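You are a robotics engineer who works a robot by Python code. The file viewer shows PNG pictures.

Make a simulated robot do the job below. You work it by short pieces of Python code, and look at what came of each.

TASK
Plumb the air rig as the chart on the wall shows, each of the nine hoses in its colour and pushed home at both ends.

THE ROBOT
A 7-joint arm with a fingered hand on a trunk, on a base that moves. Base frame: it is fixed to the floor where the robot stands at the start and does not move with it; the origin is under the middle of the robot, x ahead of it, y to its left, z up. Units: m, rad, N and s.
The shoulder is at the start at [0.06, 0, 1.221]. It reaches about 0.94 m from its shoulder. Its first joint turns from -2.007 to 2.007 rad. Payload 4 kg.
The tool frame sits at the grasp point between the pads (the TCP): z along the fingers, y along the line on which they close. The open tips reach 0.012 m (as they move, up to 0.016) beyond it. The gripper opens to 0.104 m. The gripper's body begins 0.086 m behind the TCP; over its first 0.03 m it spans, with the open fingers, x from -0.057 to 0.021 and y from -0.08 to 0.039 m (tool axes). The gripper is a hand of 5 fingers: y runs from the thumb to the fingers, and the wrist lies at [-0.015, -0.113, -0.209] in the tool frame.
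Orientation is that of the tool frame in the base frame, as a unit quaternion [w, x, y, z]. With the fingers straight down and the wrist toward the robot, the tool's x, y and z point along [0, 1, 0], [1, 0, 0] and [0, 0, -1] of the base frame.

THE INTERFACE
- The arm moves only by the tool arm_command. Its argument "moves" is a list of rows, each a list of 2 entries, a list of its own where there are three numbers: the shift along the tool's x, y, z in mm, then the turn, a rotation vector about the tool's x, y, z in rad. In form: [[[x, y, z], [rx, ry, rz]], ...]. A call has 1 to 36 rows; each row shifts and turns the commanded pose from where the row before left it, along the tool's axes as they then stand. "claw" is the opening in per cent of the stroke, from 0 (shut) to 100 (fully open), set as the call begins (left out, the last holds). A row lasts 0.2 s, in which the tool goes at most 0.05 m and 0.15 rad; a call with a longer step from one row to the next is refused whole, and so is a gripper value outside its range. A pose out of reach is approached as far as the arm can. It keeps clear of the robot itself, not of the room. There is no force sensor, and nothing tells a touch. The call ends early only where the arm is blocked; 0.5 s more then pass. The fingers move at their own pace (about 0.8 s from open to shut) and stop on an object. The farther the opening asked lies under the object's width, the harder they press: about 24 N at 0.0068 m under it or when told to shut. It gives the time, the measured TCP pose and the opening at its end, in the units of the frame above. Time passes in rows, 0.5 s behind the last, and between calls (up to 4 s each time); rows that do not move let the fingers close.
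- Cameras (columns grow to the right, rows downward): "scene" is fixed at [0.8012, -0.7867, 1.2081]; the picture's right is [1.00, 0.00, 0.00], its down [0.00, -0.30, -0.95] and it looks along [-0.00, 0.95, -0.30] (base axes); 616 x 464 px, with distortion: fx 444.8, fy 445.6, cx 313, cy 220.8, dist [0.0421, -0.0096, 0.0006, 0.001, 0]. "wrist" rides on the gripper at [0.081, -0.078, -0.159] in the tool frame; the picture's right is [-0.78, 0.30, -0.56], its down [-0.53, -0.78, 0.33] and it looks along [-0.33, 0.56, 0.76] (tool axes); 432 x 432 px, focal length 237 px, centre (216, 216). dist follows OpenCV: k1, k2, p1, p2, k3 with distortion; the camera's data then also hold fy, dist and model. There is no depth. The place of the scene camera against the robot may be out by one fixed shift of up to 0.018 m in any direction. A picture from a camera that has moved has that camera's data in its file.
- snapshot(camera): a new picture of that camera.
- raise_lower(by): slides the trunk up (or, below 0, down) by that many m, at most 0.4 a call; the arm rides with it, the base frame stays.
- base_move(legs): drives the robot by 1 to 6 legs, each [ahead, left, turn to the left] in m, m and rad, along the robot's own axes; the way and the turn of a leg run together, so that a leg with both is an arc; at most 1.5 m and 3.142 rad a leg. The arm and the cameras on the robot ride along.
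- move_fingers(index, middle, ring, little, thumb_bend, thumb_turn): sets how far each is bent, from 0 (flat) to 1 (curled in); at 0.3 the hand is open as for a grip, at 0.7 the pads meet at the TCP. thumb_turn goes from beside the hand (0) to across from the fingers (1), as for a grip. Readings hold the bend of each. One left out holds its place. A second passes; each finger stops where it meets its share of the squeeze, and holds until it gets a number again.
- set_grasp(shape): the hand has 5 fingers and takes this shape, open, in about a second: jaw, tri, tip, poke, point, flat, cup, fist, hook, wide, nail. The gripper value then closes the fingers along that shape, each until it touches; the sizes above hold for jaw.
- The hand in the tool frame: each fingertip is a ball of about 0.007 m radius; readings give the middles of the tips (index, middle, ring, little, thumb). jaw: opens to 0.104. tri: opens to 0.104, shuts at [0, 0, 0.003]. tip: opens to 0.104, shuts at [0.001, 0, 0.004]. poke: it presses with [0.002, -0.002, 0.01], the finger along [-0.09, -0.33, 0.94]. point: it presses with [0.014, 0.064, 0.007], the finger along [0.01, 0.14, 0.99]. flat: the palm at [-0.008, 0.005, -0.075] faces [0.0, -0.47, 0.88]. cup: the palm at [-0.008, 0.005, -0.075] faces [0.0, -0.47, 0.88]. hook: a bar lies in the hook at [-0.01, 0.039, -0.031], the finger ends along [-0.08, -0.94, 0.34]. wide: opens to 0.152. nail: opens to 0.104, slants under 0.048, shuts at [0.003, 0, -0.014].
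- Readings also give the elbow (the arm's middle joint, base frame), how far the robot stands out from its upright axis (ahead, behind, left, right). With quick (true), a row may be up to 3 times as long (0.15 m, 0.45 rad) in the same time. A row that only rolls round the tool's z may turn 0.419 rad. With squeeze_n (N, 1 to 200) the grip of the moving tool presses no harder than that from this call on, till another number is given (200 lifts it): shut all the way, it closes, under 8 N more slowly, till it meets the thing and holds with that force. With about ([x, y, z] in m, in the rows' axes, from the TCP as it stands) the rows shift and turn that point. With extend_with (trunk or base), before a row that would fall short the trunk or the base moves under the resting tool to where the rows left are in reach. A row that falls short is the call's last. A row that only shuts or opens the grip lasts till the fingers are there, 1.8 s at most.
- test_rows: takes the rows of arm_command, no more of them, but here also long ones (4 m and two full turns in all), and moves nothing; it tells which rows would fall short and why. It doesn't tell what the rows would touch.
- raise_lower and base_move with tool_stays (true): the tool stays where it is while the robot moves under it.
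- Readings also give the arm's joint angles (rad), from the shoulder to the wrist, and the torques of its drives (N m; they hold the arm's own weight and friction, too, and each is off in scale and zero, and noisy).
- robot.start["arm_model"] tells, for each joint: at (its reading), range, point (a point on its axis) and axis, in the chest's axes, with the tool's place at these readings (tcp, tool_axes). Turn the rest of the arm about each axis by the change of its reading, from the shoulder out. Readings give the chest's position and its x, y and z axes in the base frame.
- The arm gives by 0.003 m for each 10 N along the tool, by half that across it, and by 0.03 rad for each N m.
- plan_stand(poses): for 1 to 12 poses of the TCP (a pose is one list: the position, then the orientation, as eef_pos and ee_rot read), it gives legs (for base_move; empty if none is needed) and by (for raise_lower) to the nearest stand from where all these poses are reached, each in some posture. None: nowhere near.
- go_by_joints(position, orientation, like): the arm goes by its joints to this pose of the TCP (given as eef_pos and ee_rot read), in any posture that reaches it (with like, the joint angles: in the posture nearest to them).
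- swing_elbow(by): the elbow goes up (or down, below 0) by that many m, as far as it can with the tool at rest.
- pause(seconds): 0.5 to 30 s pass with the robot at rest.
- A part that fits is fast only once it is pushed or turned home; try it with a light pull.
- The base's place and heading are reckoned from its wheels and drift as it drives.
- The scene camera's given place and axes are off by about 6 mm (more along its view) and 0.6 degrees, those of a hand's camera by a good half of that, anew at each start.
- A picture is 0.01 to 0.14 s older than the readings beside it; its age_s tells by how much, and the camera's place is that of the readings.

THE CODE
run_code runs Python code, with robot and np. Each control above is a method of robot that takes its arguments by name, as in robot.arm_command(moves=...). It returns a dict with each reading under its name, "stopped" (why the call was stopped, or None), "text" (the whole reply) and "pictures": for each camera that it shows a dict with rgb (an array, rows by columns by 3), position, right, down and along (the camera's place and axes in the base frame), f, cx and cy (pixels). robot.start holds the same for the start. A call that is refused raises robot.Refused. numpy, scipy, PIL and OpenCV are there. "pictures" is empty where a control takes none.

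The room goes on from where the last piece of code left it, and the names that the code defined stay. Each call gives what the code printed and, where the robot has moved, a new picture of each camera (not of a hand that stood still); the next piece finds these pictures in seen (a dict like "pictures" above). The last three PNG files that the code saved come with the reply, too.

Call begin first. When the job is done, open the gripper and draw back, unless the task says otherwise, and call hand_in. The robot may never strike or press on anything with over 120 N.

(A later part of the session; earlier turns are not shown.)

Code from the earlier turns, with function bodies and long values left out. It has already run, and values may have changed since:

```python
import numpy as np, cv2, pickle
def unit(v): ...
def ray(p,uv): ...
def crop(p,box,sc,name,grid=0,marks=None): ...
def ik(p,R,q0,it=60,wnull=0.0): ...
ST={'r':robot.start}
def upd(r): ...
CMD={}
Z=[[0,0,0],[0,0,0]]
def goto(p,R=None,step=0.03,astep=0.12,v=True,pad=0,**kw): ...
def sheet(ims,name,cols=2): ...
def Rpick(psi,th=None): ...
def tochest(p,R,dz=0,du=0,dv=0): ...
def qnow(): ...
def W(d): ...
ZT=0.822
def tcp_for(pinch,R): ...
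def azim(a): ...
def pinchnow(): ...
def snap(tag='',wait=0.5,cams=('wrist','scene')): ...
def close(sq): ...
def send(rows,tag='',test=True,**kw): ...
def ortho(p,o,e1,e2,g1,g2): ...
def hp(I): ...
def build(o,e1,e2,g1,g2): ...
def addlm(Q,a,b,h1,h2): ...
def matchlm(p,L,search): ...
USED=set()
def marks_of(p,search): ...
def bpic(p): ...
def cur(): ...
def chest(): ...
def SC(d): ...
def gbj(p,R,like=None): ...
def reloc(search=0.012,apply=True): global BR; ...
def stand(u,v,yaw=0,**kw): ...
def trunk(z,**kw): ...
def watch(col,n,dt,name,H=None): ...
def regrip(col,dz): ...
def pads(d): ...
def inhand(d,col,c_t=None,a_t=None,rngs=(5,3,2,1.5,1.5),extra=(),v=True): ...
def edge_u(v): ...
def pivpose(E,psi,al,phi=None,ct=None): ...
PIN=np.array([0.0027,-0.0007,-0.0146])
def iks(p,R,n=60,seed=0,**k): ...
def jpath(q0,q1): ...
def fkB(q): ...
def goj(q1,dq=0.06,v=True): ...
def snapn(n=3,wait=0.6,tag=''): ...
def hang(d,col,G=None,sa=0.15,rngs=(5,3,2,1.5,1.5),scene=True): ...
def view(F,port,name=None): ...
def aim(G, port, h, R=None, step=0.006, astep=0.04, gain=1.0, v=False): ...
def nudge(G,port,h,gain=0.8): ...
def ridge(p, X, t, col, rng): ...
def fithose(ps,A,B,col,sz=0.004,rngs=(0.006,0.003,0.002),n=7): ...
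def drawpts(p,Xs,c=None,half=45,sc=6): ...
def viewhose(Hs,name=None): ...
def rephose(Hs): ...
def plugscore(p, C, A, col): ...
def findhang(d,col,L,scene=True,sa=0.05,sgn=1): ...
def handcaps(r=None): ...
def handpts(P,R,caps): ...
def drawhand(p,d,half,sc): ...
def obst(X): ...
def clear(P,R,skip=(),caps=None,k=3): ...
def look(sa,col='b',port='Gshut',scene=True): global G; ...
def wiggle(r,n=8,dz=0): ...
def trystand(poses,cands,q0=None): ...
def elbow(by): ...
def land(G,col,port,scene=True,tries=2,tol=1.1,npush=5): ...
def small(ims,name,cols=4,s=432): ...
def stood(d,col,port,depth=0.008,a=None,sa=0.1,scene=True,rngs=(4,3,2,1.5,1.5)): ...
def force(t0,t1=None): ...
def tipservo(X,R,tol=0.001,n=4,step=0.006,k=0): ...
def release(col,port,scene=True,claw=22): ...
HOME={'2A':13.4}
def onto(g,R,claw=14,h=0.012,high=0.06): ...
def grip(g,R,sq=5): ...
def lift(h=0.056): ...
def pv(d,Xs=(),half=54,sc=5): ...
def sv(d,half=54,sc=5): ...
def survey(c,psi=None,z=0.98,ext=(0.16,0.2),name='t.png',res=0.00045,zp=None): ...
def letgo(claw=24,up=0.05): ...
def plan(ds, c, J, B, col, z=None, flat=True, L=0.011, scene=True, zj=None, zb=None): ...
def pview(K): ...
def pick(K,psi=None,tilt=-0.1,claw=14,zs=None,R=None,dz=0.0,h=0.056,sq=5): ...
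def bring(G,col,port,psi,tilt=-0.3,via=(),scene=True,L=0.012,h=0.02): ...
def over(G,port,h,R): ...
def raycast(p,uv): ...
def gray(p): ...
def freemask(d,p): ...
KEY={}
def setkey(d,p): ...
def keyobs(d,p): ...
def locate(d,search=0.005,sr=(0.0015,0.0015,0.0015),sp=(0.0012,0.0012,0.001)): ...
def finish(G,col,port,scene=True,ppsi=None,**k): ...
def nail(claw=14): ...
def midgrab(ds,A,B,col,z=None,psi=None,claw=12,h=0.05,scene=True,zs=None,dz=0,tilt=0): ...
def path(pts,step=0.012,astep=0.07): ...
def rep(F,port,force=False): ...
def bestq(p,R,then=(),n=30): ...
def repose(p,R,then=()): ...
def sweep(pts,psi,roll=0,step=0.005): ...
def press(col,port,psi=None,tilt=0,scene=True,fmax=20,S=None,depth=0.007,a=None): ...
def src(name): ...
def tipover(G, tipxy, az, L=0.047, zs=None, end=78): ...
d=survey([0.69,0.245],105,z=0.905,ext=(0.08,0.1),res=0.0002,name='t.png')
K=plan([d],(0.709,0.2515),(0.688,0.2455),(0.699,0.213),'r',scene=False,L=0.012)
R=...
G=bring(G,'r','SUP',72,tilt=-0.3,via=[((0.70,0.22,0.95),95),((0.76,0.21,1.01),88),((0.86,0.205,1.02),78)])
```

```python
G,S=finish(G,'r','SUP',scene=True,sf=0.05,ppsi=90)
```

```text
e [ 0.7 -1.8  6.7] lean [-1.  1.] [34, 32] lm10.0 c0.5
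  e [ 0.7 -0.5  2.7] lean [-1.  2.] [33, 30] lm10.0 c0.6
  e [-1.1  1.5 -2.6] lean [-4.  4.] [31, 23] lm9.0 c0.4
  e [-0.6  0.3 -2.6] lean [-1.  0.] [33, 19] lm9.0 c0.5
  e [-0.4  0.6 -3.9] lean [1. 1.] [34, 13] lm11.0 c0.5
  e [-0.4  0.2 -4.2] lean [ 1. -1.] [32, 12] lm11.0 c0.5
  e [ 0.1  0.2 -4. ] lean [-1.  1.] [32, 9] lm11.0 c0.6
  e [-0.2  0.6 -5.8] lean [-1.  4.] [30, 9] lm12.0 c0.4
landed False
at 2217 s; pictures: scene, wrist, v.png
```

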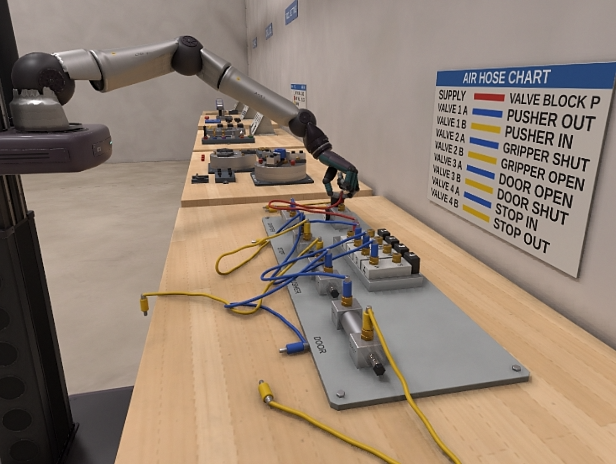

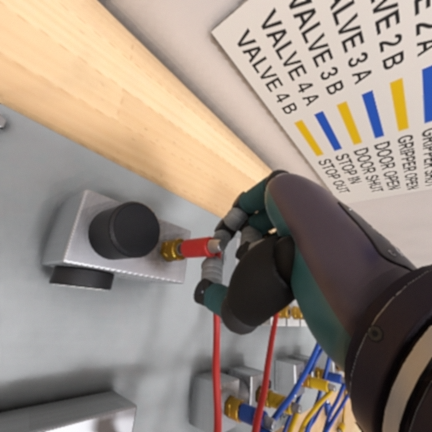

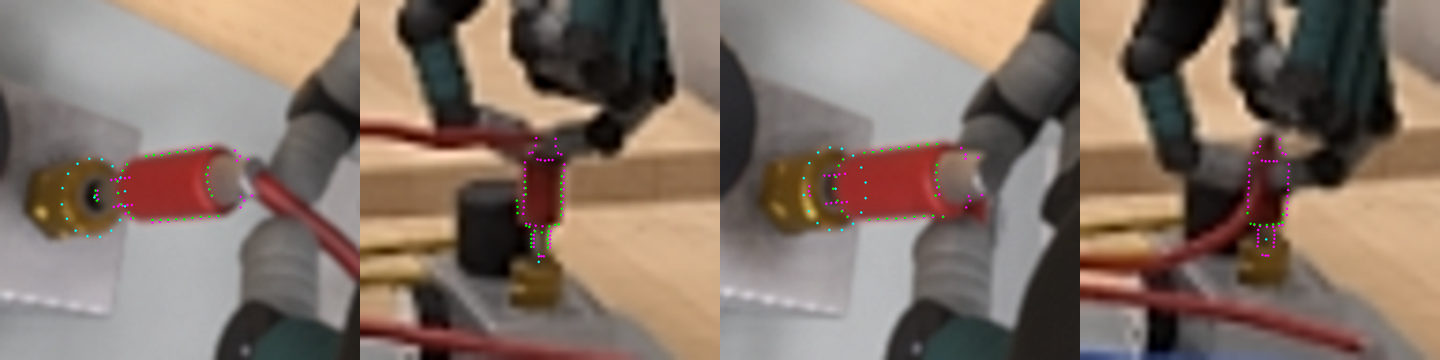

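```python
goto(CMD['p']+[0,0,-0.002],step=0.002,v=False);d=snapn(2);G=stood(d,'r','SUP',depth=0.007,a=G['a'],sa=0.12);rep(G,'SUP')
S=release('r','SUP',scene=True);ims=S['ims'];print(S['depth'])
if S['depth']>3:
    S=press('r','SUP',psi=90,scene=True,depth=S['depth']/1000,a=S['a']);ims+=S['ims'];print('home',S['ok'],S['depth'])
small(ims[:2]+ims[-2:],'v.png',4,400)
```

```text
e [-0.1  0.7 -6. ] lean [-1.  5.] [30, 9] lm12.0 c0.8
  e [-0.3  0.2 -6.2] lean [-2.  2.] [30, 34] lm9.0 c0.5
6.227964830292532
  e [-0.4  0.5 -5.3] lean [-2.  4.] [29, 34] lm7.0 c0.6
tip err [0.4 1.8 0.1]
  press (2,-2,48.4)1N (3,-1,46.8)7N (3,0,46.2)9N (0,-2,45.1)13N (0,-1,40.8)14N (1,1,39.6)19N (-1,1,40.3)20N (-2,2,38.7)27N
  e [ -0.3   0.9 -12.5] lean [1. 1.] [27, 32] lm7.0 c0.5
home True 12.498526960203261
at 2246 s; pictures: scene, wrist, v.png
```

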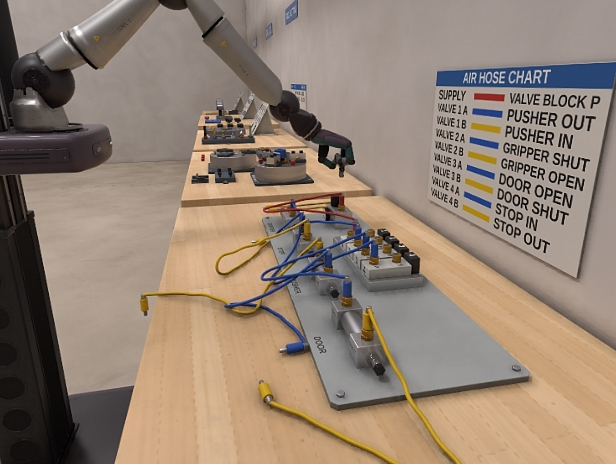

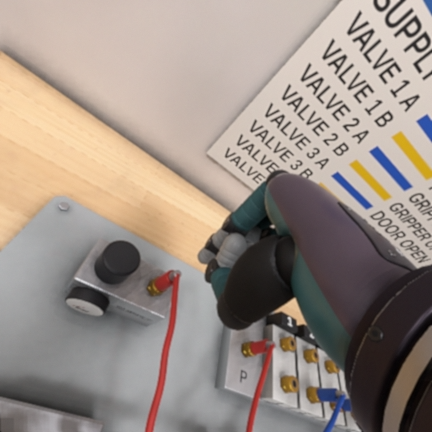

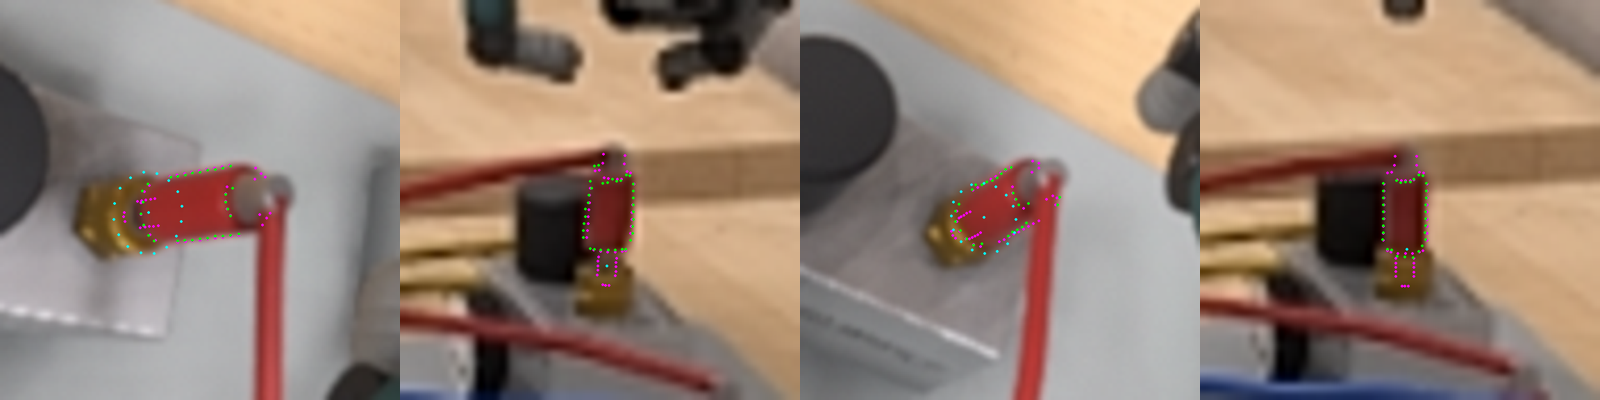

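```python
print(HOME,USED)
goto(CMD['p']+[0,0,0.06],step=0.015,v=False);R=Rpick(90,0);goto([0.74,0.17,1.08],R,v=False);nail(11)
stand(0.15,-0.2);KEY.clear();goto([0.74,-0.2,1.02],Rpick(90,0),v=False);d=reloc()
d1=survey([0.66,-0.3],90,z=1.02,ext=(0.22,0.25),res=0.0005,name='t.png')
crop(SC(d1),(120,220,380,400),5,'b.png')
```

```text
{'2A': 13.4, 'Gshut': 11.9, 'Dopen': np.float64(12.8), 'Pout': np.float64(12.6), 'Sin': np.float64(11.9), 'Dshut': np.float64(13.6), '4A': np.float64(13.6), 'Pin': np.float64(12.1), '3A': (13.9, 36.4, 24), 'Sout': (11.0, 37.0, 23), 'P': (14.6, 37.0, 22), 'SUP': (12.5, 38.7, 27)} {'Sin', 'Pout', 'Sout', '2A', 'Gshut', 'Pin', 'SUP', 'Dopen', 'P', '3A', 'Dshut', '4A'}
stand [ 0.151  -0.1932  1.2212] tool [ 0.6887 -0.1931  1.1084]
reloc [ 0.2 -0.  -6.8  0.9 -1.9  0.5] 14.0 res 0.05
q [ 0.8   0.59  0.5   2.04  0.01 -0.02 -0.45]
at 2261 s; pictures: scene, wrist, t.png, b.png
```

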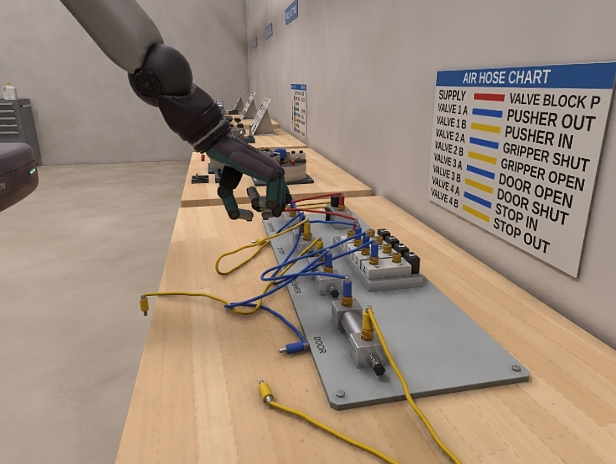

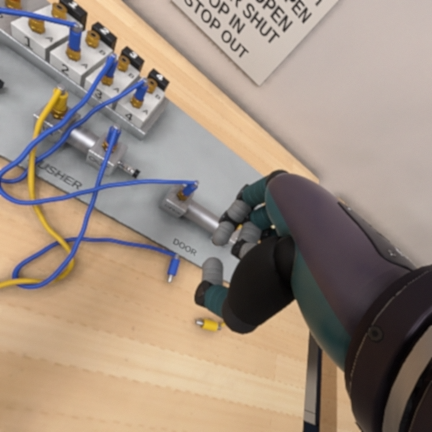

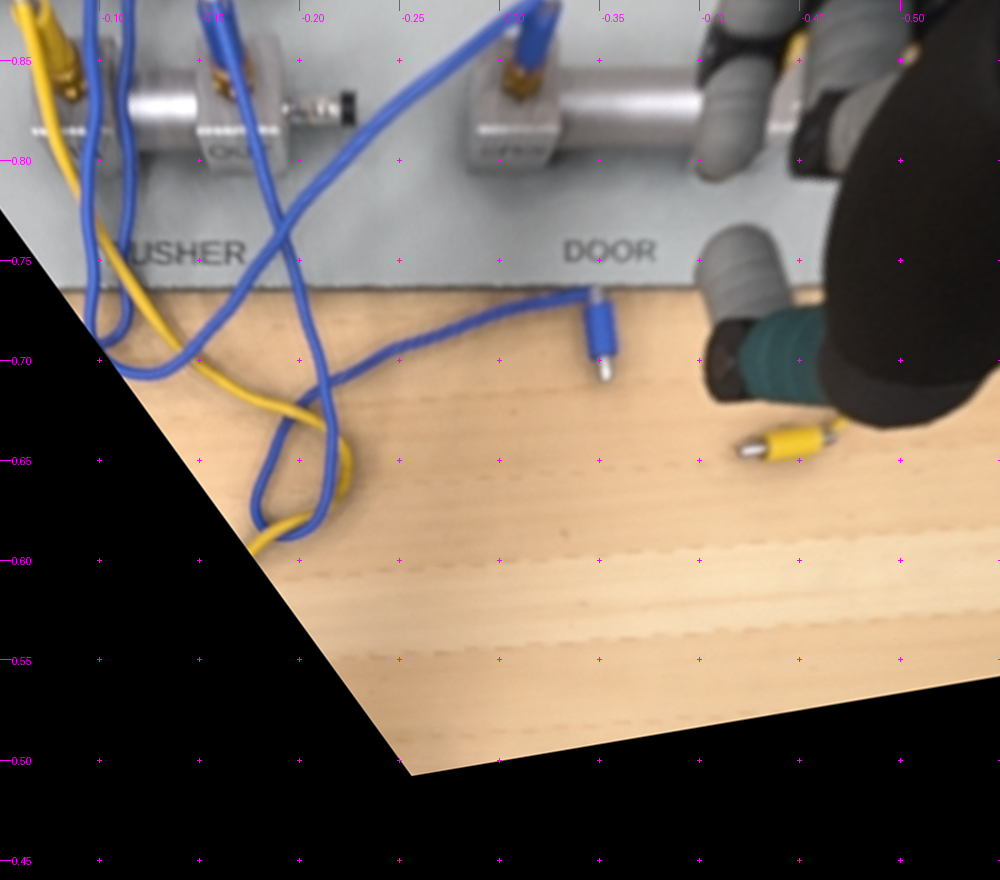

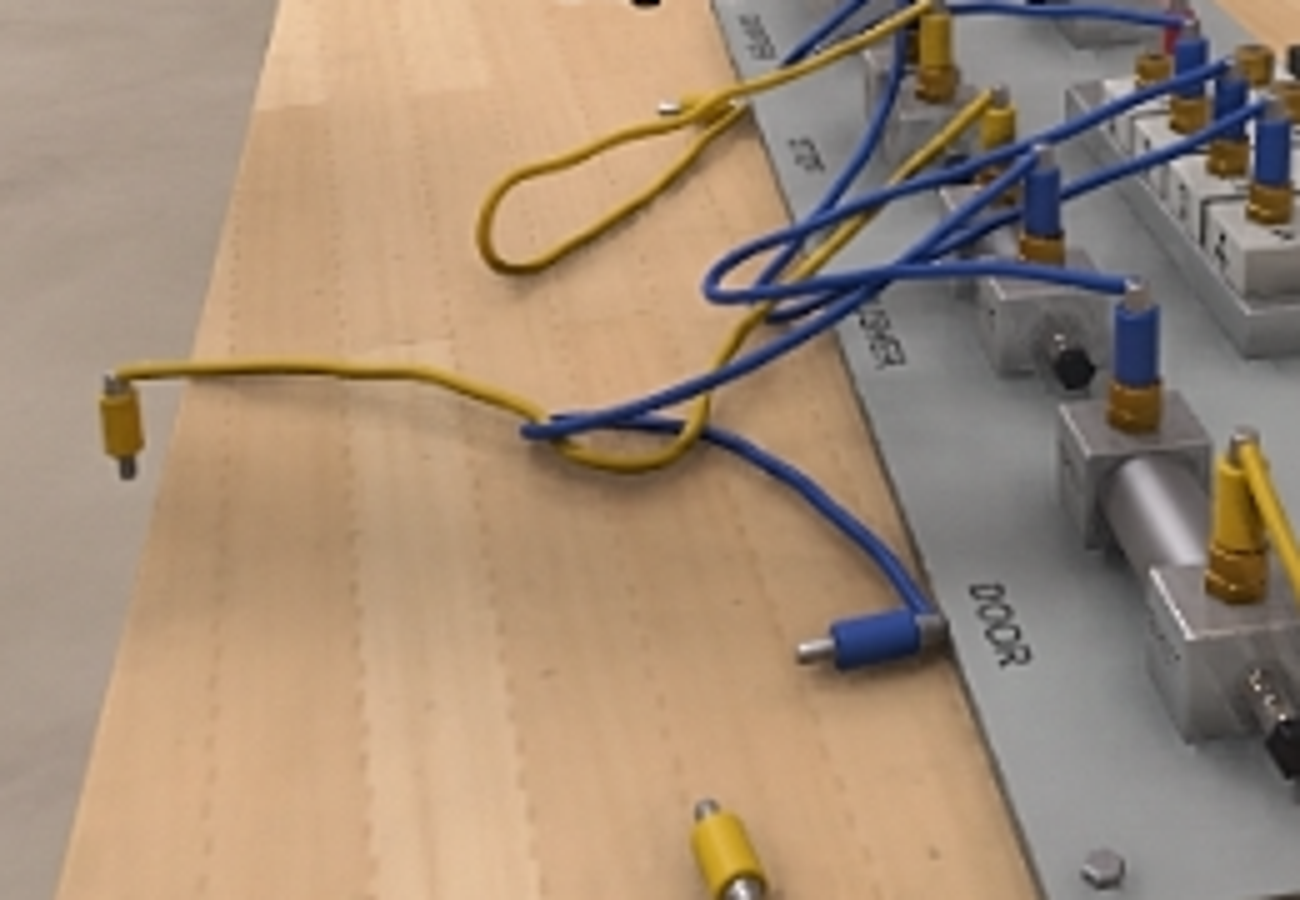

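```python
open('/workdir/runs/start0/lib36.py','w').write('''
def tipover(G,tipxy,az,L=0.047,zs=None,end=78):
    zs=ZT if zs is None else zs
    s_=np.array([tipxy[0],tipxy[1],0])-G['tip']*[1,1,0];goto(CMD['p']+s_,step=0.008,v=False);upd(robot.pause(seconds=1))
    goto(CMD['p']+[0,0,zs-0.001-G['tip'][2]],step=0.005,v=False);p0=CMD['p'].copy();rows=[];p=p0
    for th in np.radians(np.linspace(0,end,10)[1:]):
        p2=p0-hv(az)*L*np.sin(th)*0.95-[0,0,L*(1-np.cos(th))+0.003*np.sin(min(2*th,np.pi/2))*(1-th/np.radians(end))];rows+=rows_to(p,CMD['R'],p2,CMD['R'],0.005,0.1);p=p2
    send(rows);print('pinch',pinchnow())
''')
d2=survey([0.70,-0.37],110,z=0.93,ext=(0.1,0.14),res=0.0003,name='t.png')
K=plan([d1,d2],(0.7125,-0.351),(0.733,-0.348),(0.728,-0.315),'b',zb=ZT+0.018,scene=True)
print(K['top'],K['H']['A'],K['H']['B'])
ex=[K['g'],K['H']['A'],K['H']['B']]
small([drawpts(K['ps'][0],ex,half=30,sc=8),drawpts(K['ps'][1],ex,half=40,sc=6),drawpts(SC(d2),ex,half=30,sc=8)],'v.png',3,480)
```

```text
q [ 1.08  1.08  0.73  1.68 -0.32  0.2  -0.82]
plug [ 0.7138 -0.3494  0.8295] [-0.99 -0.13 -0.02] [42, 41] 0.62 | g [ 0.731  -0.3364  0.8312] psi -71 [7, 7, 5] 0.86
[ 0.7356 -0.3464  0.8299] [ 0.7329 -0.3417  0.8298] [ 0.7258 -0.3215  0.8352]
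at 2263 s; pictures: scene, wrist, t.png, v.png
```

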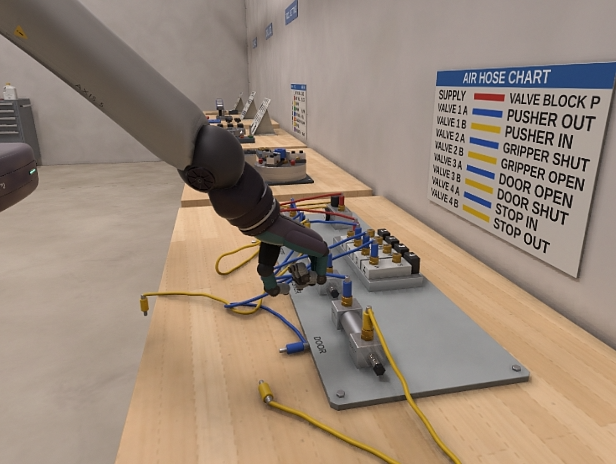

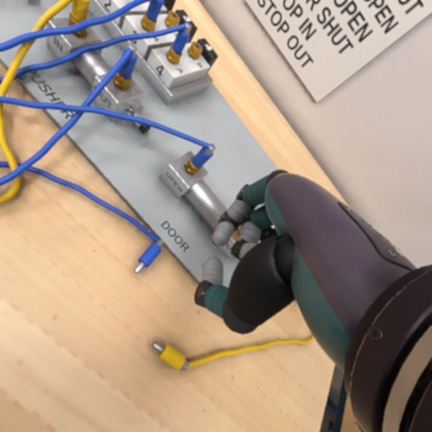

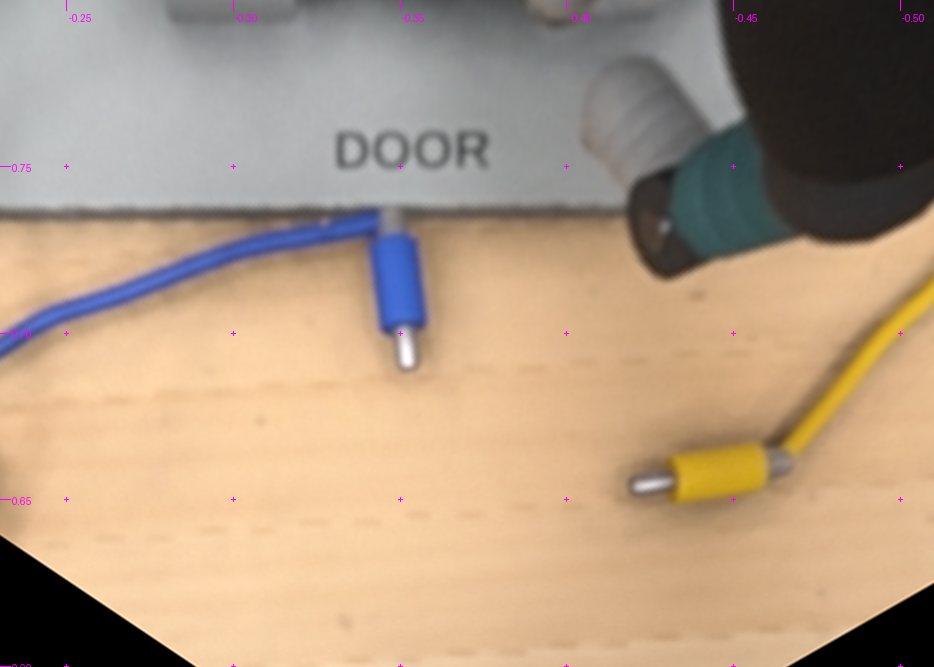

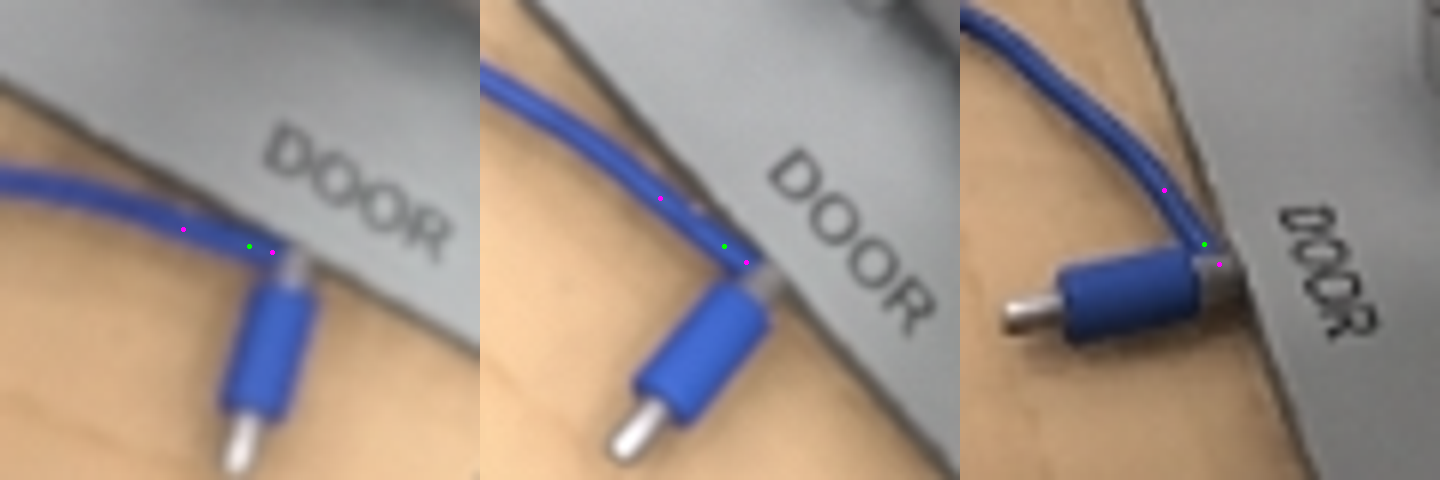

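```python
Hs=fithose([W(d2),W(d1),SC(d2)],[0.714,-0.285,0.843],[0.722,-0.309,0.838],'b',sz=0.003);rephose(Hs);g0=(Hs['A']+Hs['B'])/2;t=unit(Hs['A']-Hs['B'])
R=Rpick(115,0);print(clear(tcp_for(g0,R),R))
onto(g0,R,claw=10,h=0.014);d=snap()
H2=fithose([W(d)]+Hs['ps'],g0+0.012*t,g0-0.012*t,'b',sz=0.002,rngs=(0.003,0.002));rephose(H2);g=(H2['A']+H2['B'])/2
ims=[pv(d,[g])];g[2]=max(g[2]-0.0005,0.8392);print(g,clear(tcp_for(g,R),R))
grip(g,R);d=snap();ims+=[pv(d)]
lift(0.045);d=snap();ims+=[pv(d,half=108,sc=3),sv(d,half=90,sc=3)]
small(ims,'v.png',4,400)
```

```text
hose mid [ 0.7207 -0.2943  0.8315] h 9.5 psi(to plug) 111.5 rise 5.0 [7, 7, 7] cost 1.22
[(-7.3, 'plate'), (2.3, 'bench'), (20.2, 'blkDopen')]
hose mid [ 0.7212 -0.2939  0.8301] h 8.1 psi(to plug) 111.1 rise 1.4 [5, 7, 7, 7] cost 1.01
[ 0.7212 -0.2939  0.8392] [(0.0, 'plate'), (10.0, 'bench'), (19.9, 'blkDopen')]
pinch err [-0.  -0.3  0.4] q [ 0.86  1.31  0.62  1.61 -0.36  0.   -0.82]
closed 0.0 [0.0042, 0.0042, -0.0129] [0.0017, -0.0052, -0.0134]
at 2276 s; pictures: scene, wrist, v.png
```

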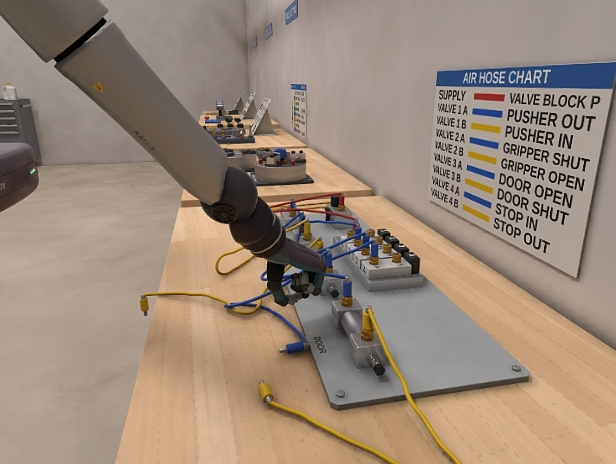

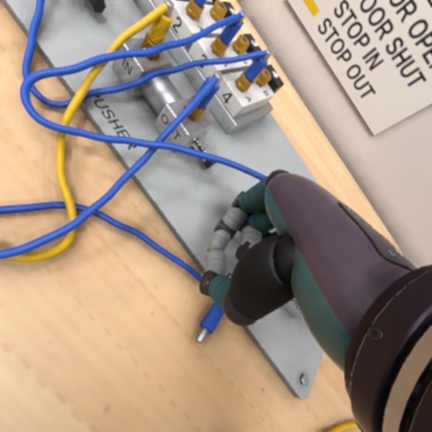

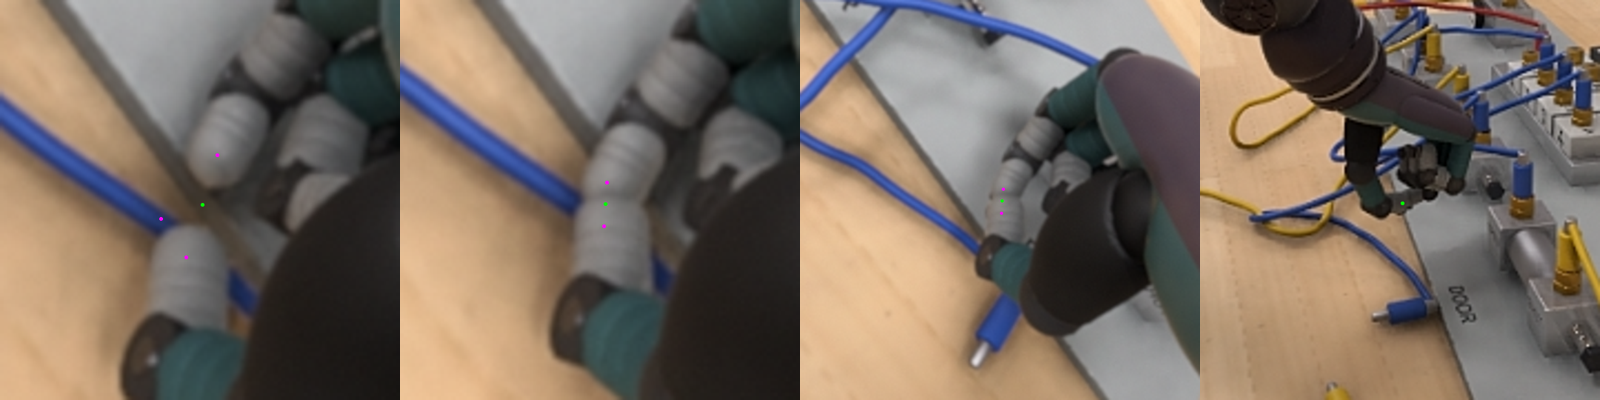

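```python
send([Z]*4,claw=10);ps=[W(d),W(d2),W(d1),SC(d2)]
for A,B in (([0.710,-0.262,0.83],[0.719,-0.286,0.83]),([0.701,-0.240,0.83],[0.710,-0.262,0.83]),([0.692,-0.222,0.83],[0.701,-0.240,0.83])):
    Hs=fithose(ps,A,B,'b',sz=0.005);rephose(Hs);g0=(Hs['A']+Hs['B'])/2
    for psi in (105,120,135):
        R=Rpick(psi,0);print('  ',psi,clear(tcp_for(g0,R),R))
```

```text
hose mid [ 0.7137 -0.2743  0.8299] h 7.9 psi(to plug) 110.2 rise -1.7 [7, 7, 7, 7] cost 0.49
   105 [(-8.8, 'plate'), (0.2, 'bench'), (29.1, 'blkDopen')]
   120 [(-8.8, 'plate'), (0.2, 'bench'), (29.0, 'blkDopen')]
   135 [(-8.8, 'plate'), (0.2, 'bench'), (23.1, 'blkDopen')]
hose mid [ 0.7061 -0.2508  0.8284] h 6.4 psi(to plug) 109.2 rise -2.0 [7, 7, 7, 7] cost 0.72
   105 [(-10.3, 'plate'), (-1.3, 'bench'), (35.2, 'tubePin')]
   120 [(-8.2, 'plate'), (-1.3, 'bench'), (35.0, 'blkDopen')]
   135 [(-4.2, 'plate'), (-1.3, 'bench'), (31.0, 'blkDopen')]
hose mid [ 0.6964 -0.231   0.828 ] h 6.0 psi(to plug) 119.8 rise -0.7 [7, 7, 7, 7] cost 0.71
   105 [(-5.2, 'plate'), (-1.7, 'bench'), (42.3, 'blkPout')]
   120 [(-2.4, 'plate'), (-1.7, 'bench'), (45.2, 'blkPout')]
   135 [(-1.7, 'bench'), (1.6, 'plate'), (46.2, 'blkDopen')]
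at 2278 s; pictures: scene, wrist
```

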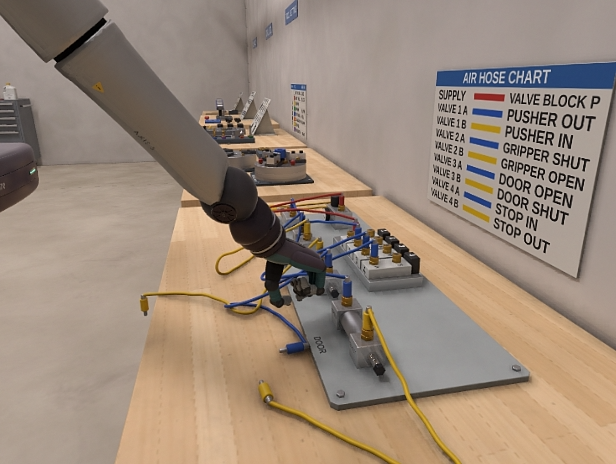

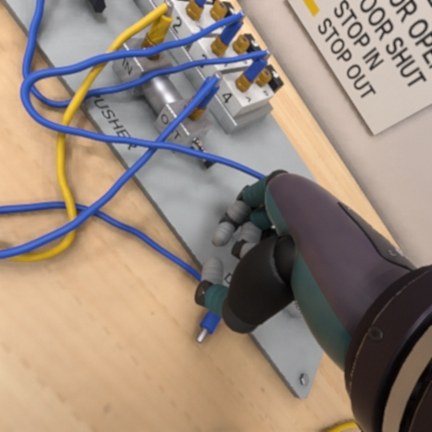

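```python
goto(CMD['p']+[-0.03,-0.03,0.03],step=0.01,v=False)
upd(robot.set_grasp(shape='tip'));ims=[]
for c in (12,3):
    send([Z]*5,claw=c);d=snap();print(c,ST['r']['opening'],ST['r']['fingertips']);ims+=[pv(d,half=70,sc=4),sv(d,half=70,sc=4)]
small(ims,'v.png',4,450)
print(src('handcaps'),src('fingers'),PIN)
```

```text
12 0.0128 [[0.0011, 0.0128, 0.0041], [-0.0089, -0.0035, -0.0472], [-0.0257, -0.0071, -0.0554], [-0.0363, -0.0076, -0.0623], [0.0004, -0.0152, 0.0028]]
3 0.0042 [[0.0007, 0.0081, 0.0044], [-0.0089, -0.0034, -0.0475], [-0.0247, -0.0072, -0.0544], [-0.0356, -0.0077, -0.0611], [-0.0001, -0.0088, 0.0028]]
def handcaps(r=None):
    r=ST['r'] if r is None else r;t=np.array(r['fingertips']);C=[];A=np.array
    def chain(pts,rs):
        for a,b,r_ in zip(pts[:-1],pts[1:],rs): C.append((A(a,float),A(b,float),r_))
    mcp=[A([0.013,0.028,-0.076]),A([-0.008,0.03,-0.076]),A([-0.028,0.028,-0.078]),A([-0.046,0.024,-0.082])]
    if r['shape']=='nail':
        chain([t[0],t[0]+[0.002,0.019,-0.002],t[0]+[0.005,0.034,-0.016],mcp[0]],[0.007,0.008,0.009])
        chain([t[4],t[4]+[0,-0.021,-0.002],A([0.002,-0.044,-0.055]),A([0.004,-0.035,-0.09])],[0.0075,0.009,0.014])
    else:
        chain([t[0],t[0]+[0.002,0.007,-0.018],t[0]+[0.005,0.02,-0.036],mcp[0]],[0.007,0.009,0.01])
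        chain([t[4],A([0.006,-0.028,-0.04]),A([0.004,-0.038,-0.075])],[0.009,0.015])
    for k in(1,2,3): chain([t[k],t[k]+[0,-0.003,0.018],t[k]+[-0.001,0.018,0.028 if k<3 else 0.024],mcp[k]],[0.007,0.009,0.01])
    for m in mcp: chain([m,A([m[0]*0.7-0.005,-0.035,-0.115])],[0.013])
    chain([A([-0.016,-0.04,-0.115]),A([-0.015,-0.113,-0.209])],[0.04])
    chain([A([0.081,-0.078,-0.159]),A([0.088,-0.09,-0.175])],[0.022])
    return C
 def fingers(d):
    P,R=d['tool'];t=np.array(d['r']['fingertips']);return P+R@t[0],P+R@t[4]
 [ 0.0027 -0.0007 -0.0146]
at 2286 s; pictures: scene, wrist, v.png
```

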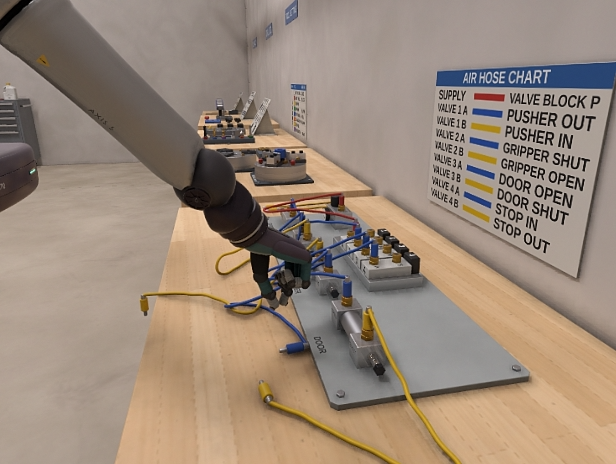

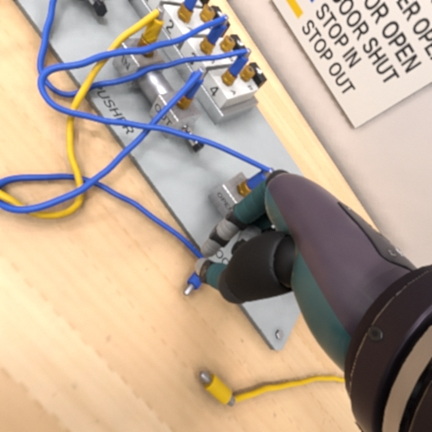

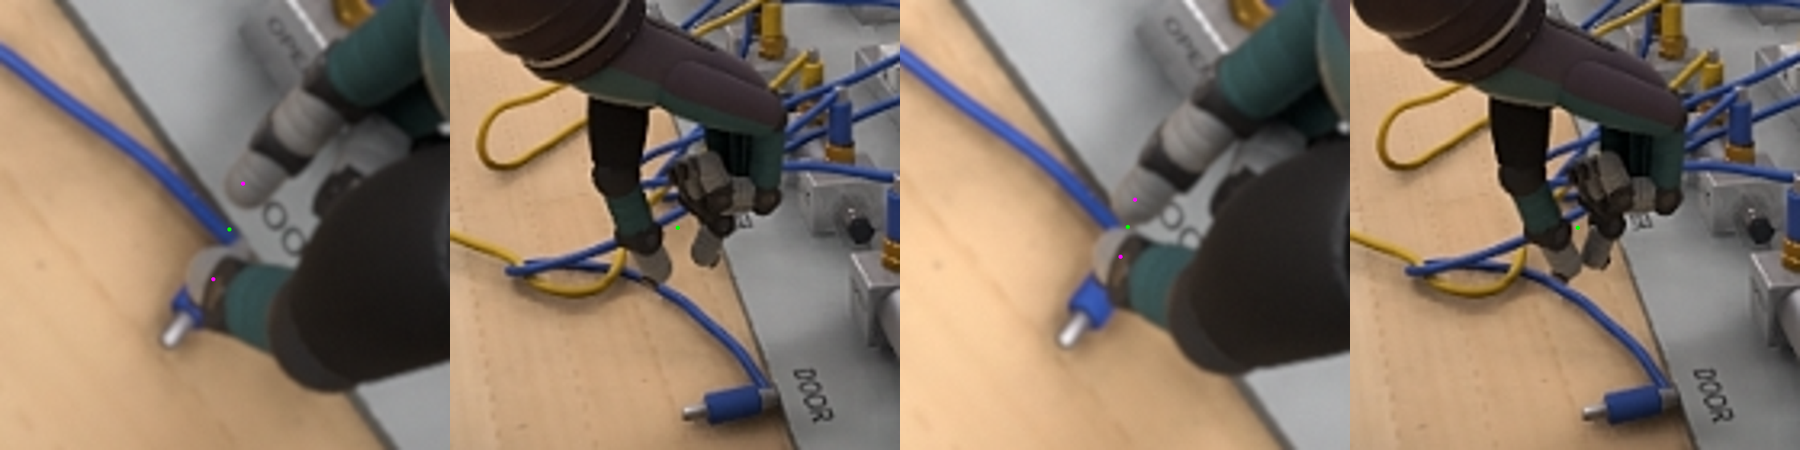

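```python
PIN_N=np.array([0.0027,-0.0007,-0.0146]);PIN_T=np.array([0.0004,-0.0008,0.0036])
PIN=PIN_T.copy()
Hs=fithose(ps,[0.710,-0.262,0.83],[0.719,-0.286,0.83],'b',sz=0.005);g0=(Hs['A']+Hs['B'])/2;t=unit(Hs['A']-Hs['B'])
R=Rpick(110,0);onto(g0,R,claw=10,h=0.014);d=snap();print(clear(tcp_for(g0,R),R))
H2=fithose([W(d)]+Hs['ps'],g0+0.012*t,g0-0.012*t,'b',sz=0.002,rngs=(0.003,0.002));rephose(H2);g=(H2['A']+H2['B'])/2
ims=[pv(d,[g])];g[2]=0.8288;g[0]-=0.001
grip(g,R,sq=6);d=snap();ims+=[pv(d)]
lift(0.03);d=snap();ims+=[pv(d,half=108,sc=3),sv(d,half=90,sc=3)]
small(ims,'v.png',4,400)
```

```text
[(-0.5, 'bench'), (-0.2, 'plate'), (37.9, 'plugDopen')]
hose mid [ 0.7139 -0.2742  0.8298] h 7.8 psi(to plug) 109.8 rise -2.1 [5, 7, 7, 7, 7] cost 0.71
pinch err [0.3 1.1 1.2] q [ 0.77  1.23  0.54  1.72 -0.3  -0.14 -0.71]
closed 0.0 [0.0008, 0.0059, 0.005] [-0.0001, -0.0095, 0.0038]
at 2299 s; pictures: scene, wrist, v.png
```

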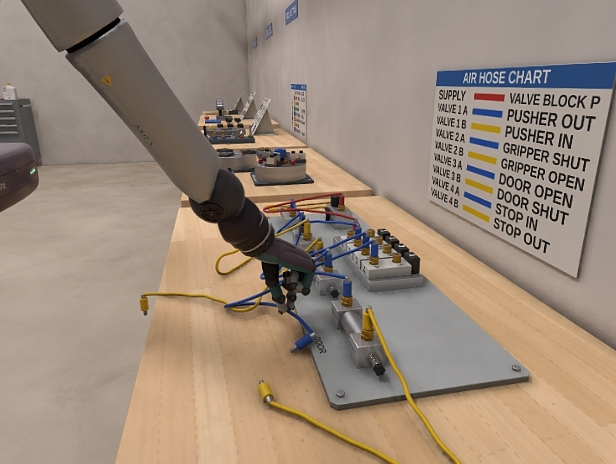

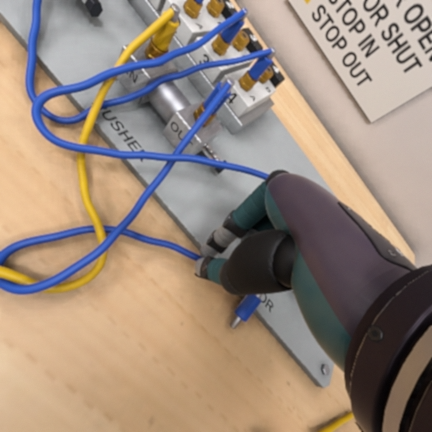

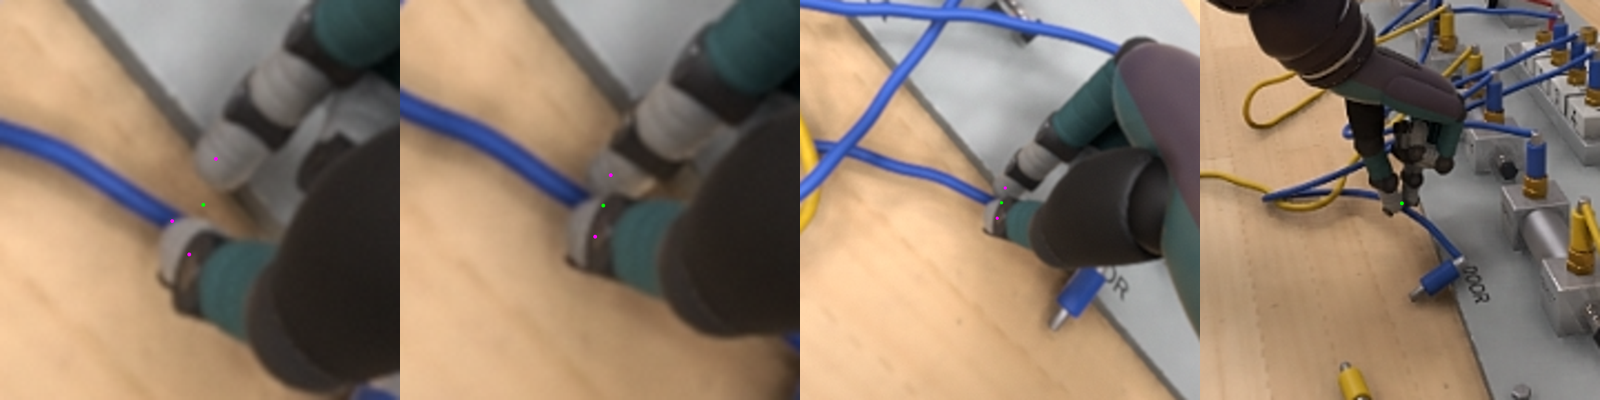

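```python
ims=[]
for pt,ps_ in (((0.69,-0.30,0.89),118),((0.665,-0.345,0.90),130)):
    path([(pt,ps_)],step=0.008);d=snap(wait=1);ims+=[crop(W(d),(0,0,432,432),1,None),crop(SC(d),(130,220,370,400),3,None)]
sheet(ims,'v.png',2)
```

```text
at 2306 s; pictures: scene, wrist, v.png
```

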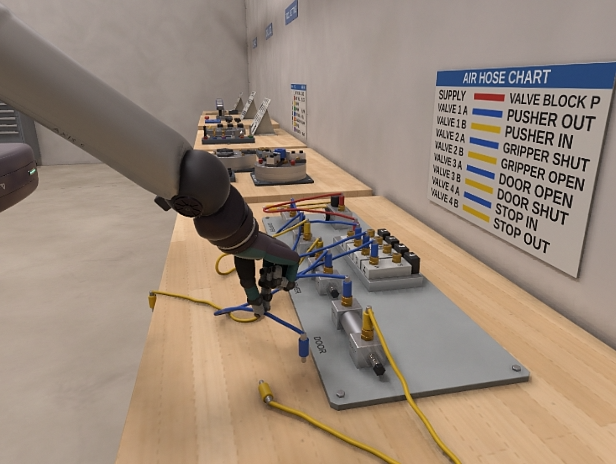

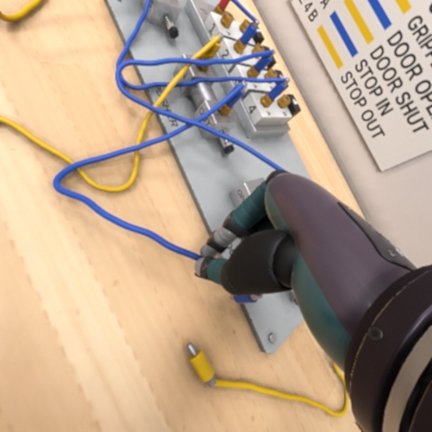

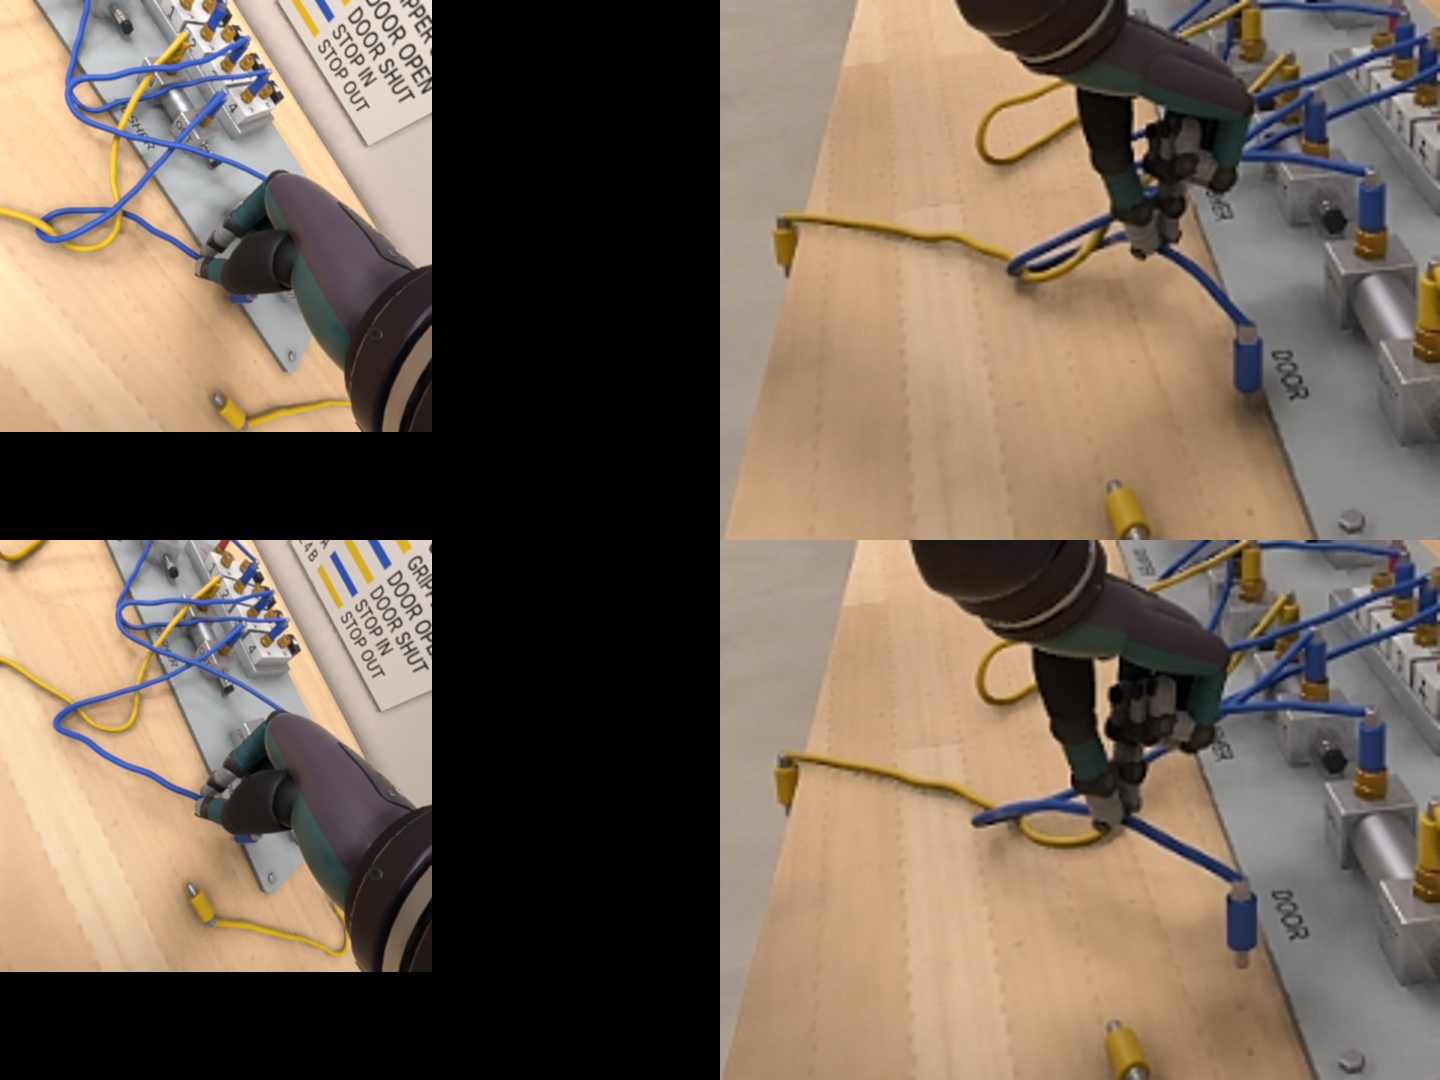

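```python
path([((0.665,-0.315,0.905),110)],step=0.008);d=snap(wait=2)
ims=[crop(W(d),(150,200,330,380),3,None,grid=20),crop(SC(d),(230,270,350,390),5,None,grid=10)];sheet(ims,'v.png',2)
print(pinchnow())
```

```text
[ 0.664  -0.3152  0.9054]
at 2310 s; pictures: scene, wrist, v.png
```

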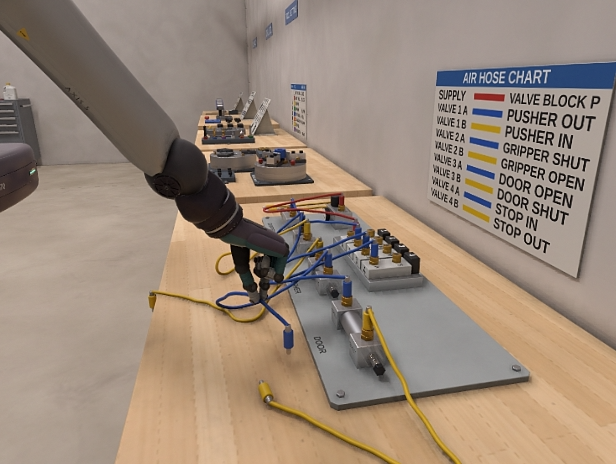

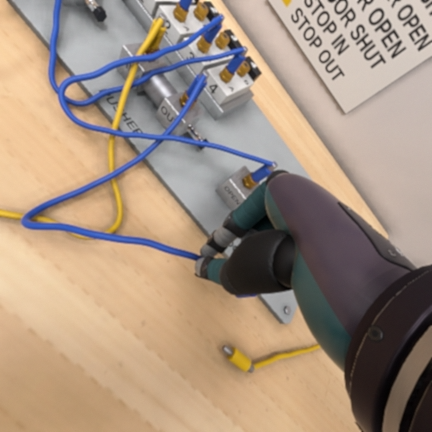

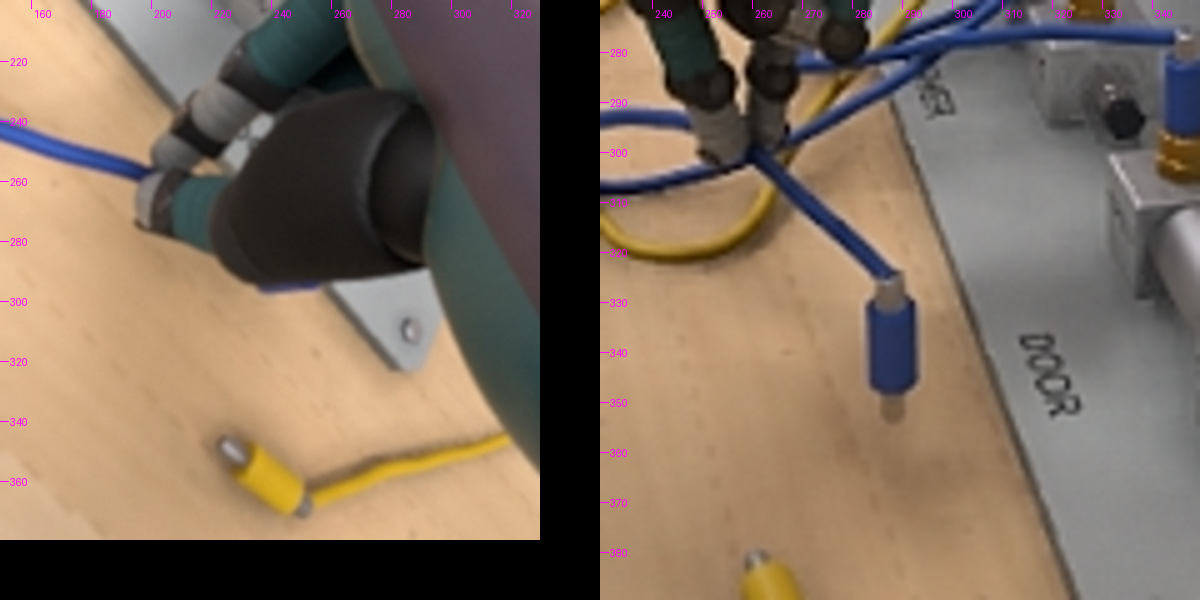

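```python
o,dr=ray(SC(d),(287.3,324.5));pn=pinchnow();ts=np.linspace(0.5,0.85,701);Ps=o+dr*ts[:,None];dist=np.linalg.norm(Ps-pn,axis=1)
k=np.argmin(np.abs(dist-0.074)+(Ps[:,1]>pn[1]));J=Ps[k];print(J,dist[k],azim(J-pn))
G={'tip':J-[0,0,0.047]}
tipover(G,(0.716,-0.375),-5,end=72);d=snap(wait=1)
ims=[crop(W(d),(0,0,432,432),1,None),crop(SC(d),(200,260,360,400),4,None)];sheet(ims,'v.png',2)
```

```text
[ 0.699  -0.3784  0.8891] 0.07402187549842922 -60.94248224161861
pinch [ 0.6399 -0.3079  0.8512]
at 2319 s; pictures: scene, wrist, v.png
```

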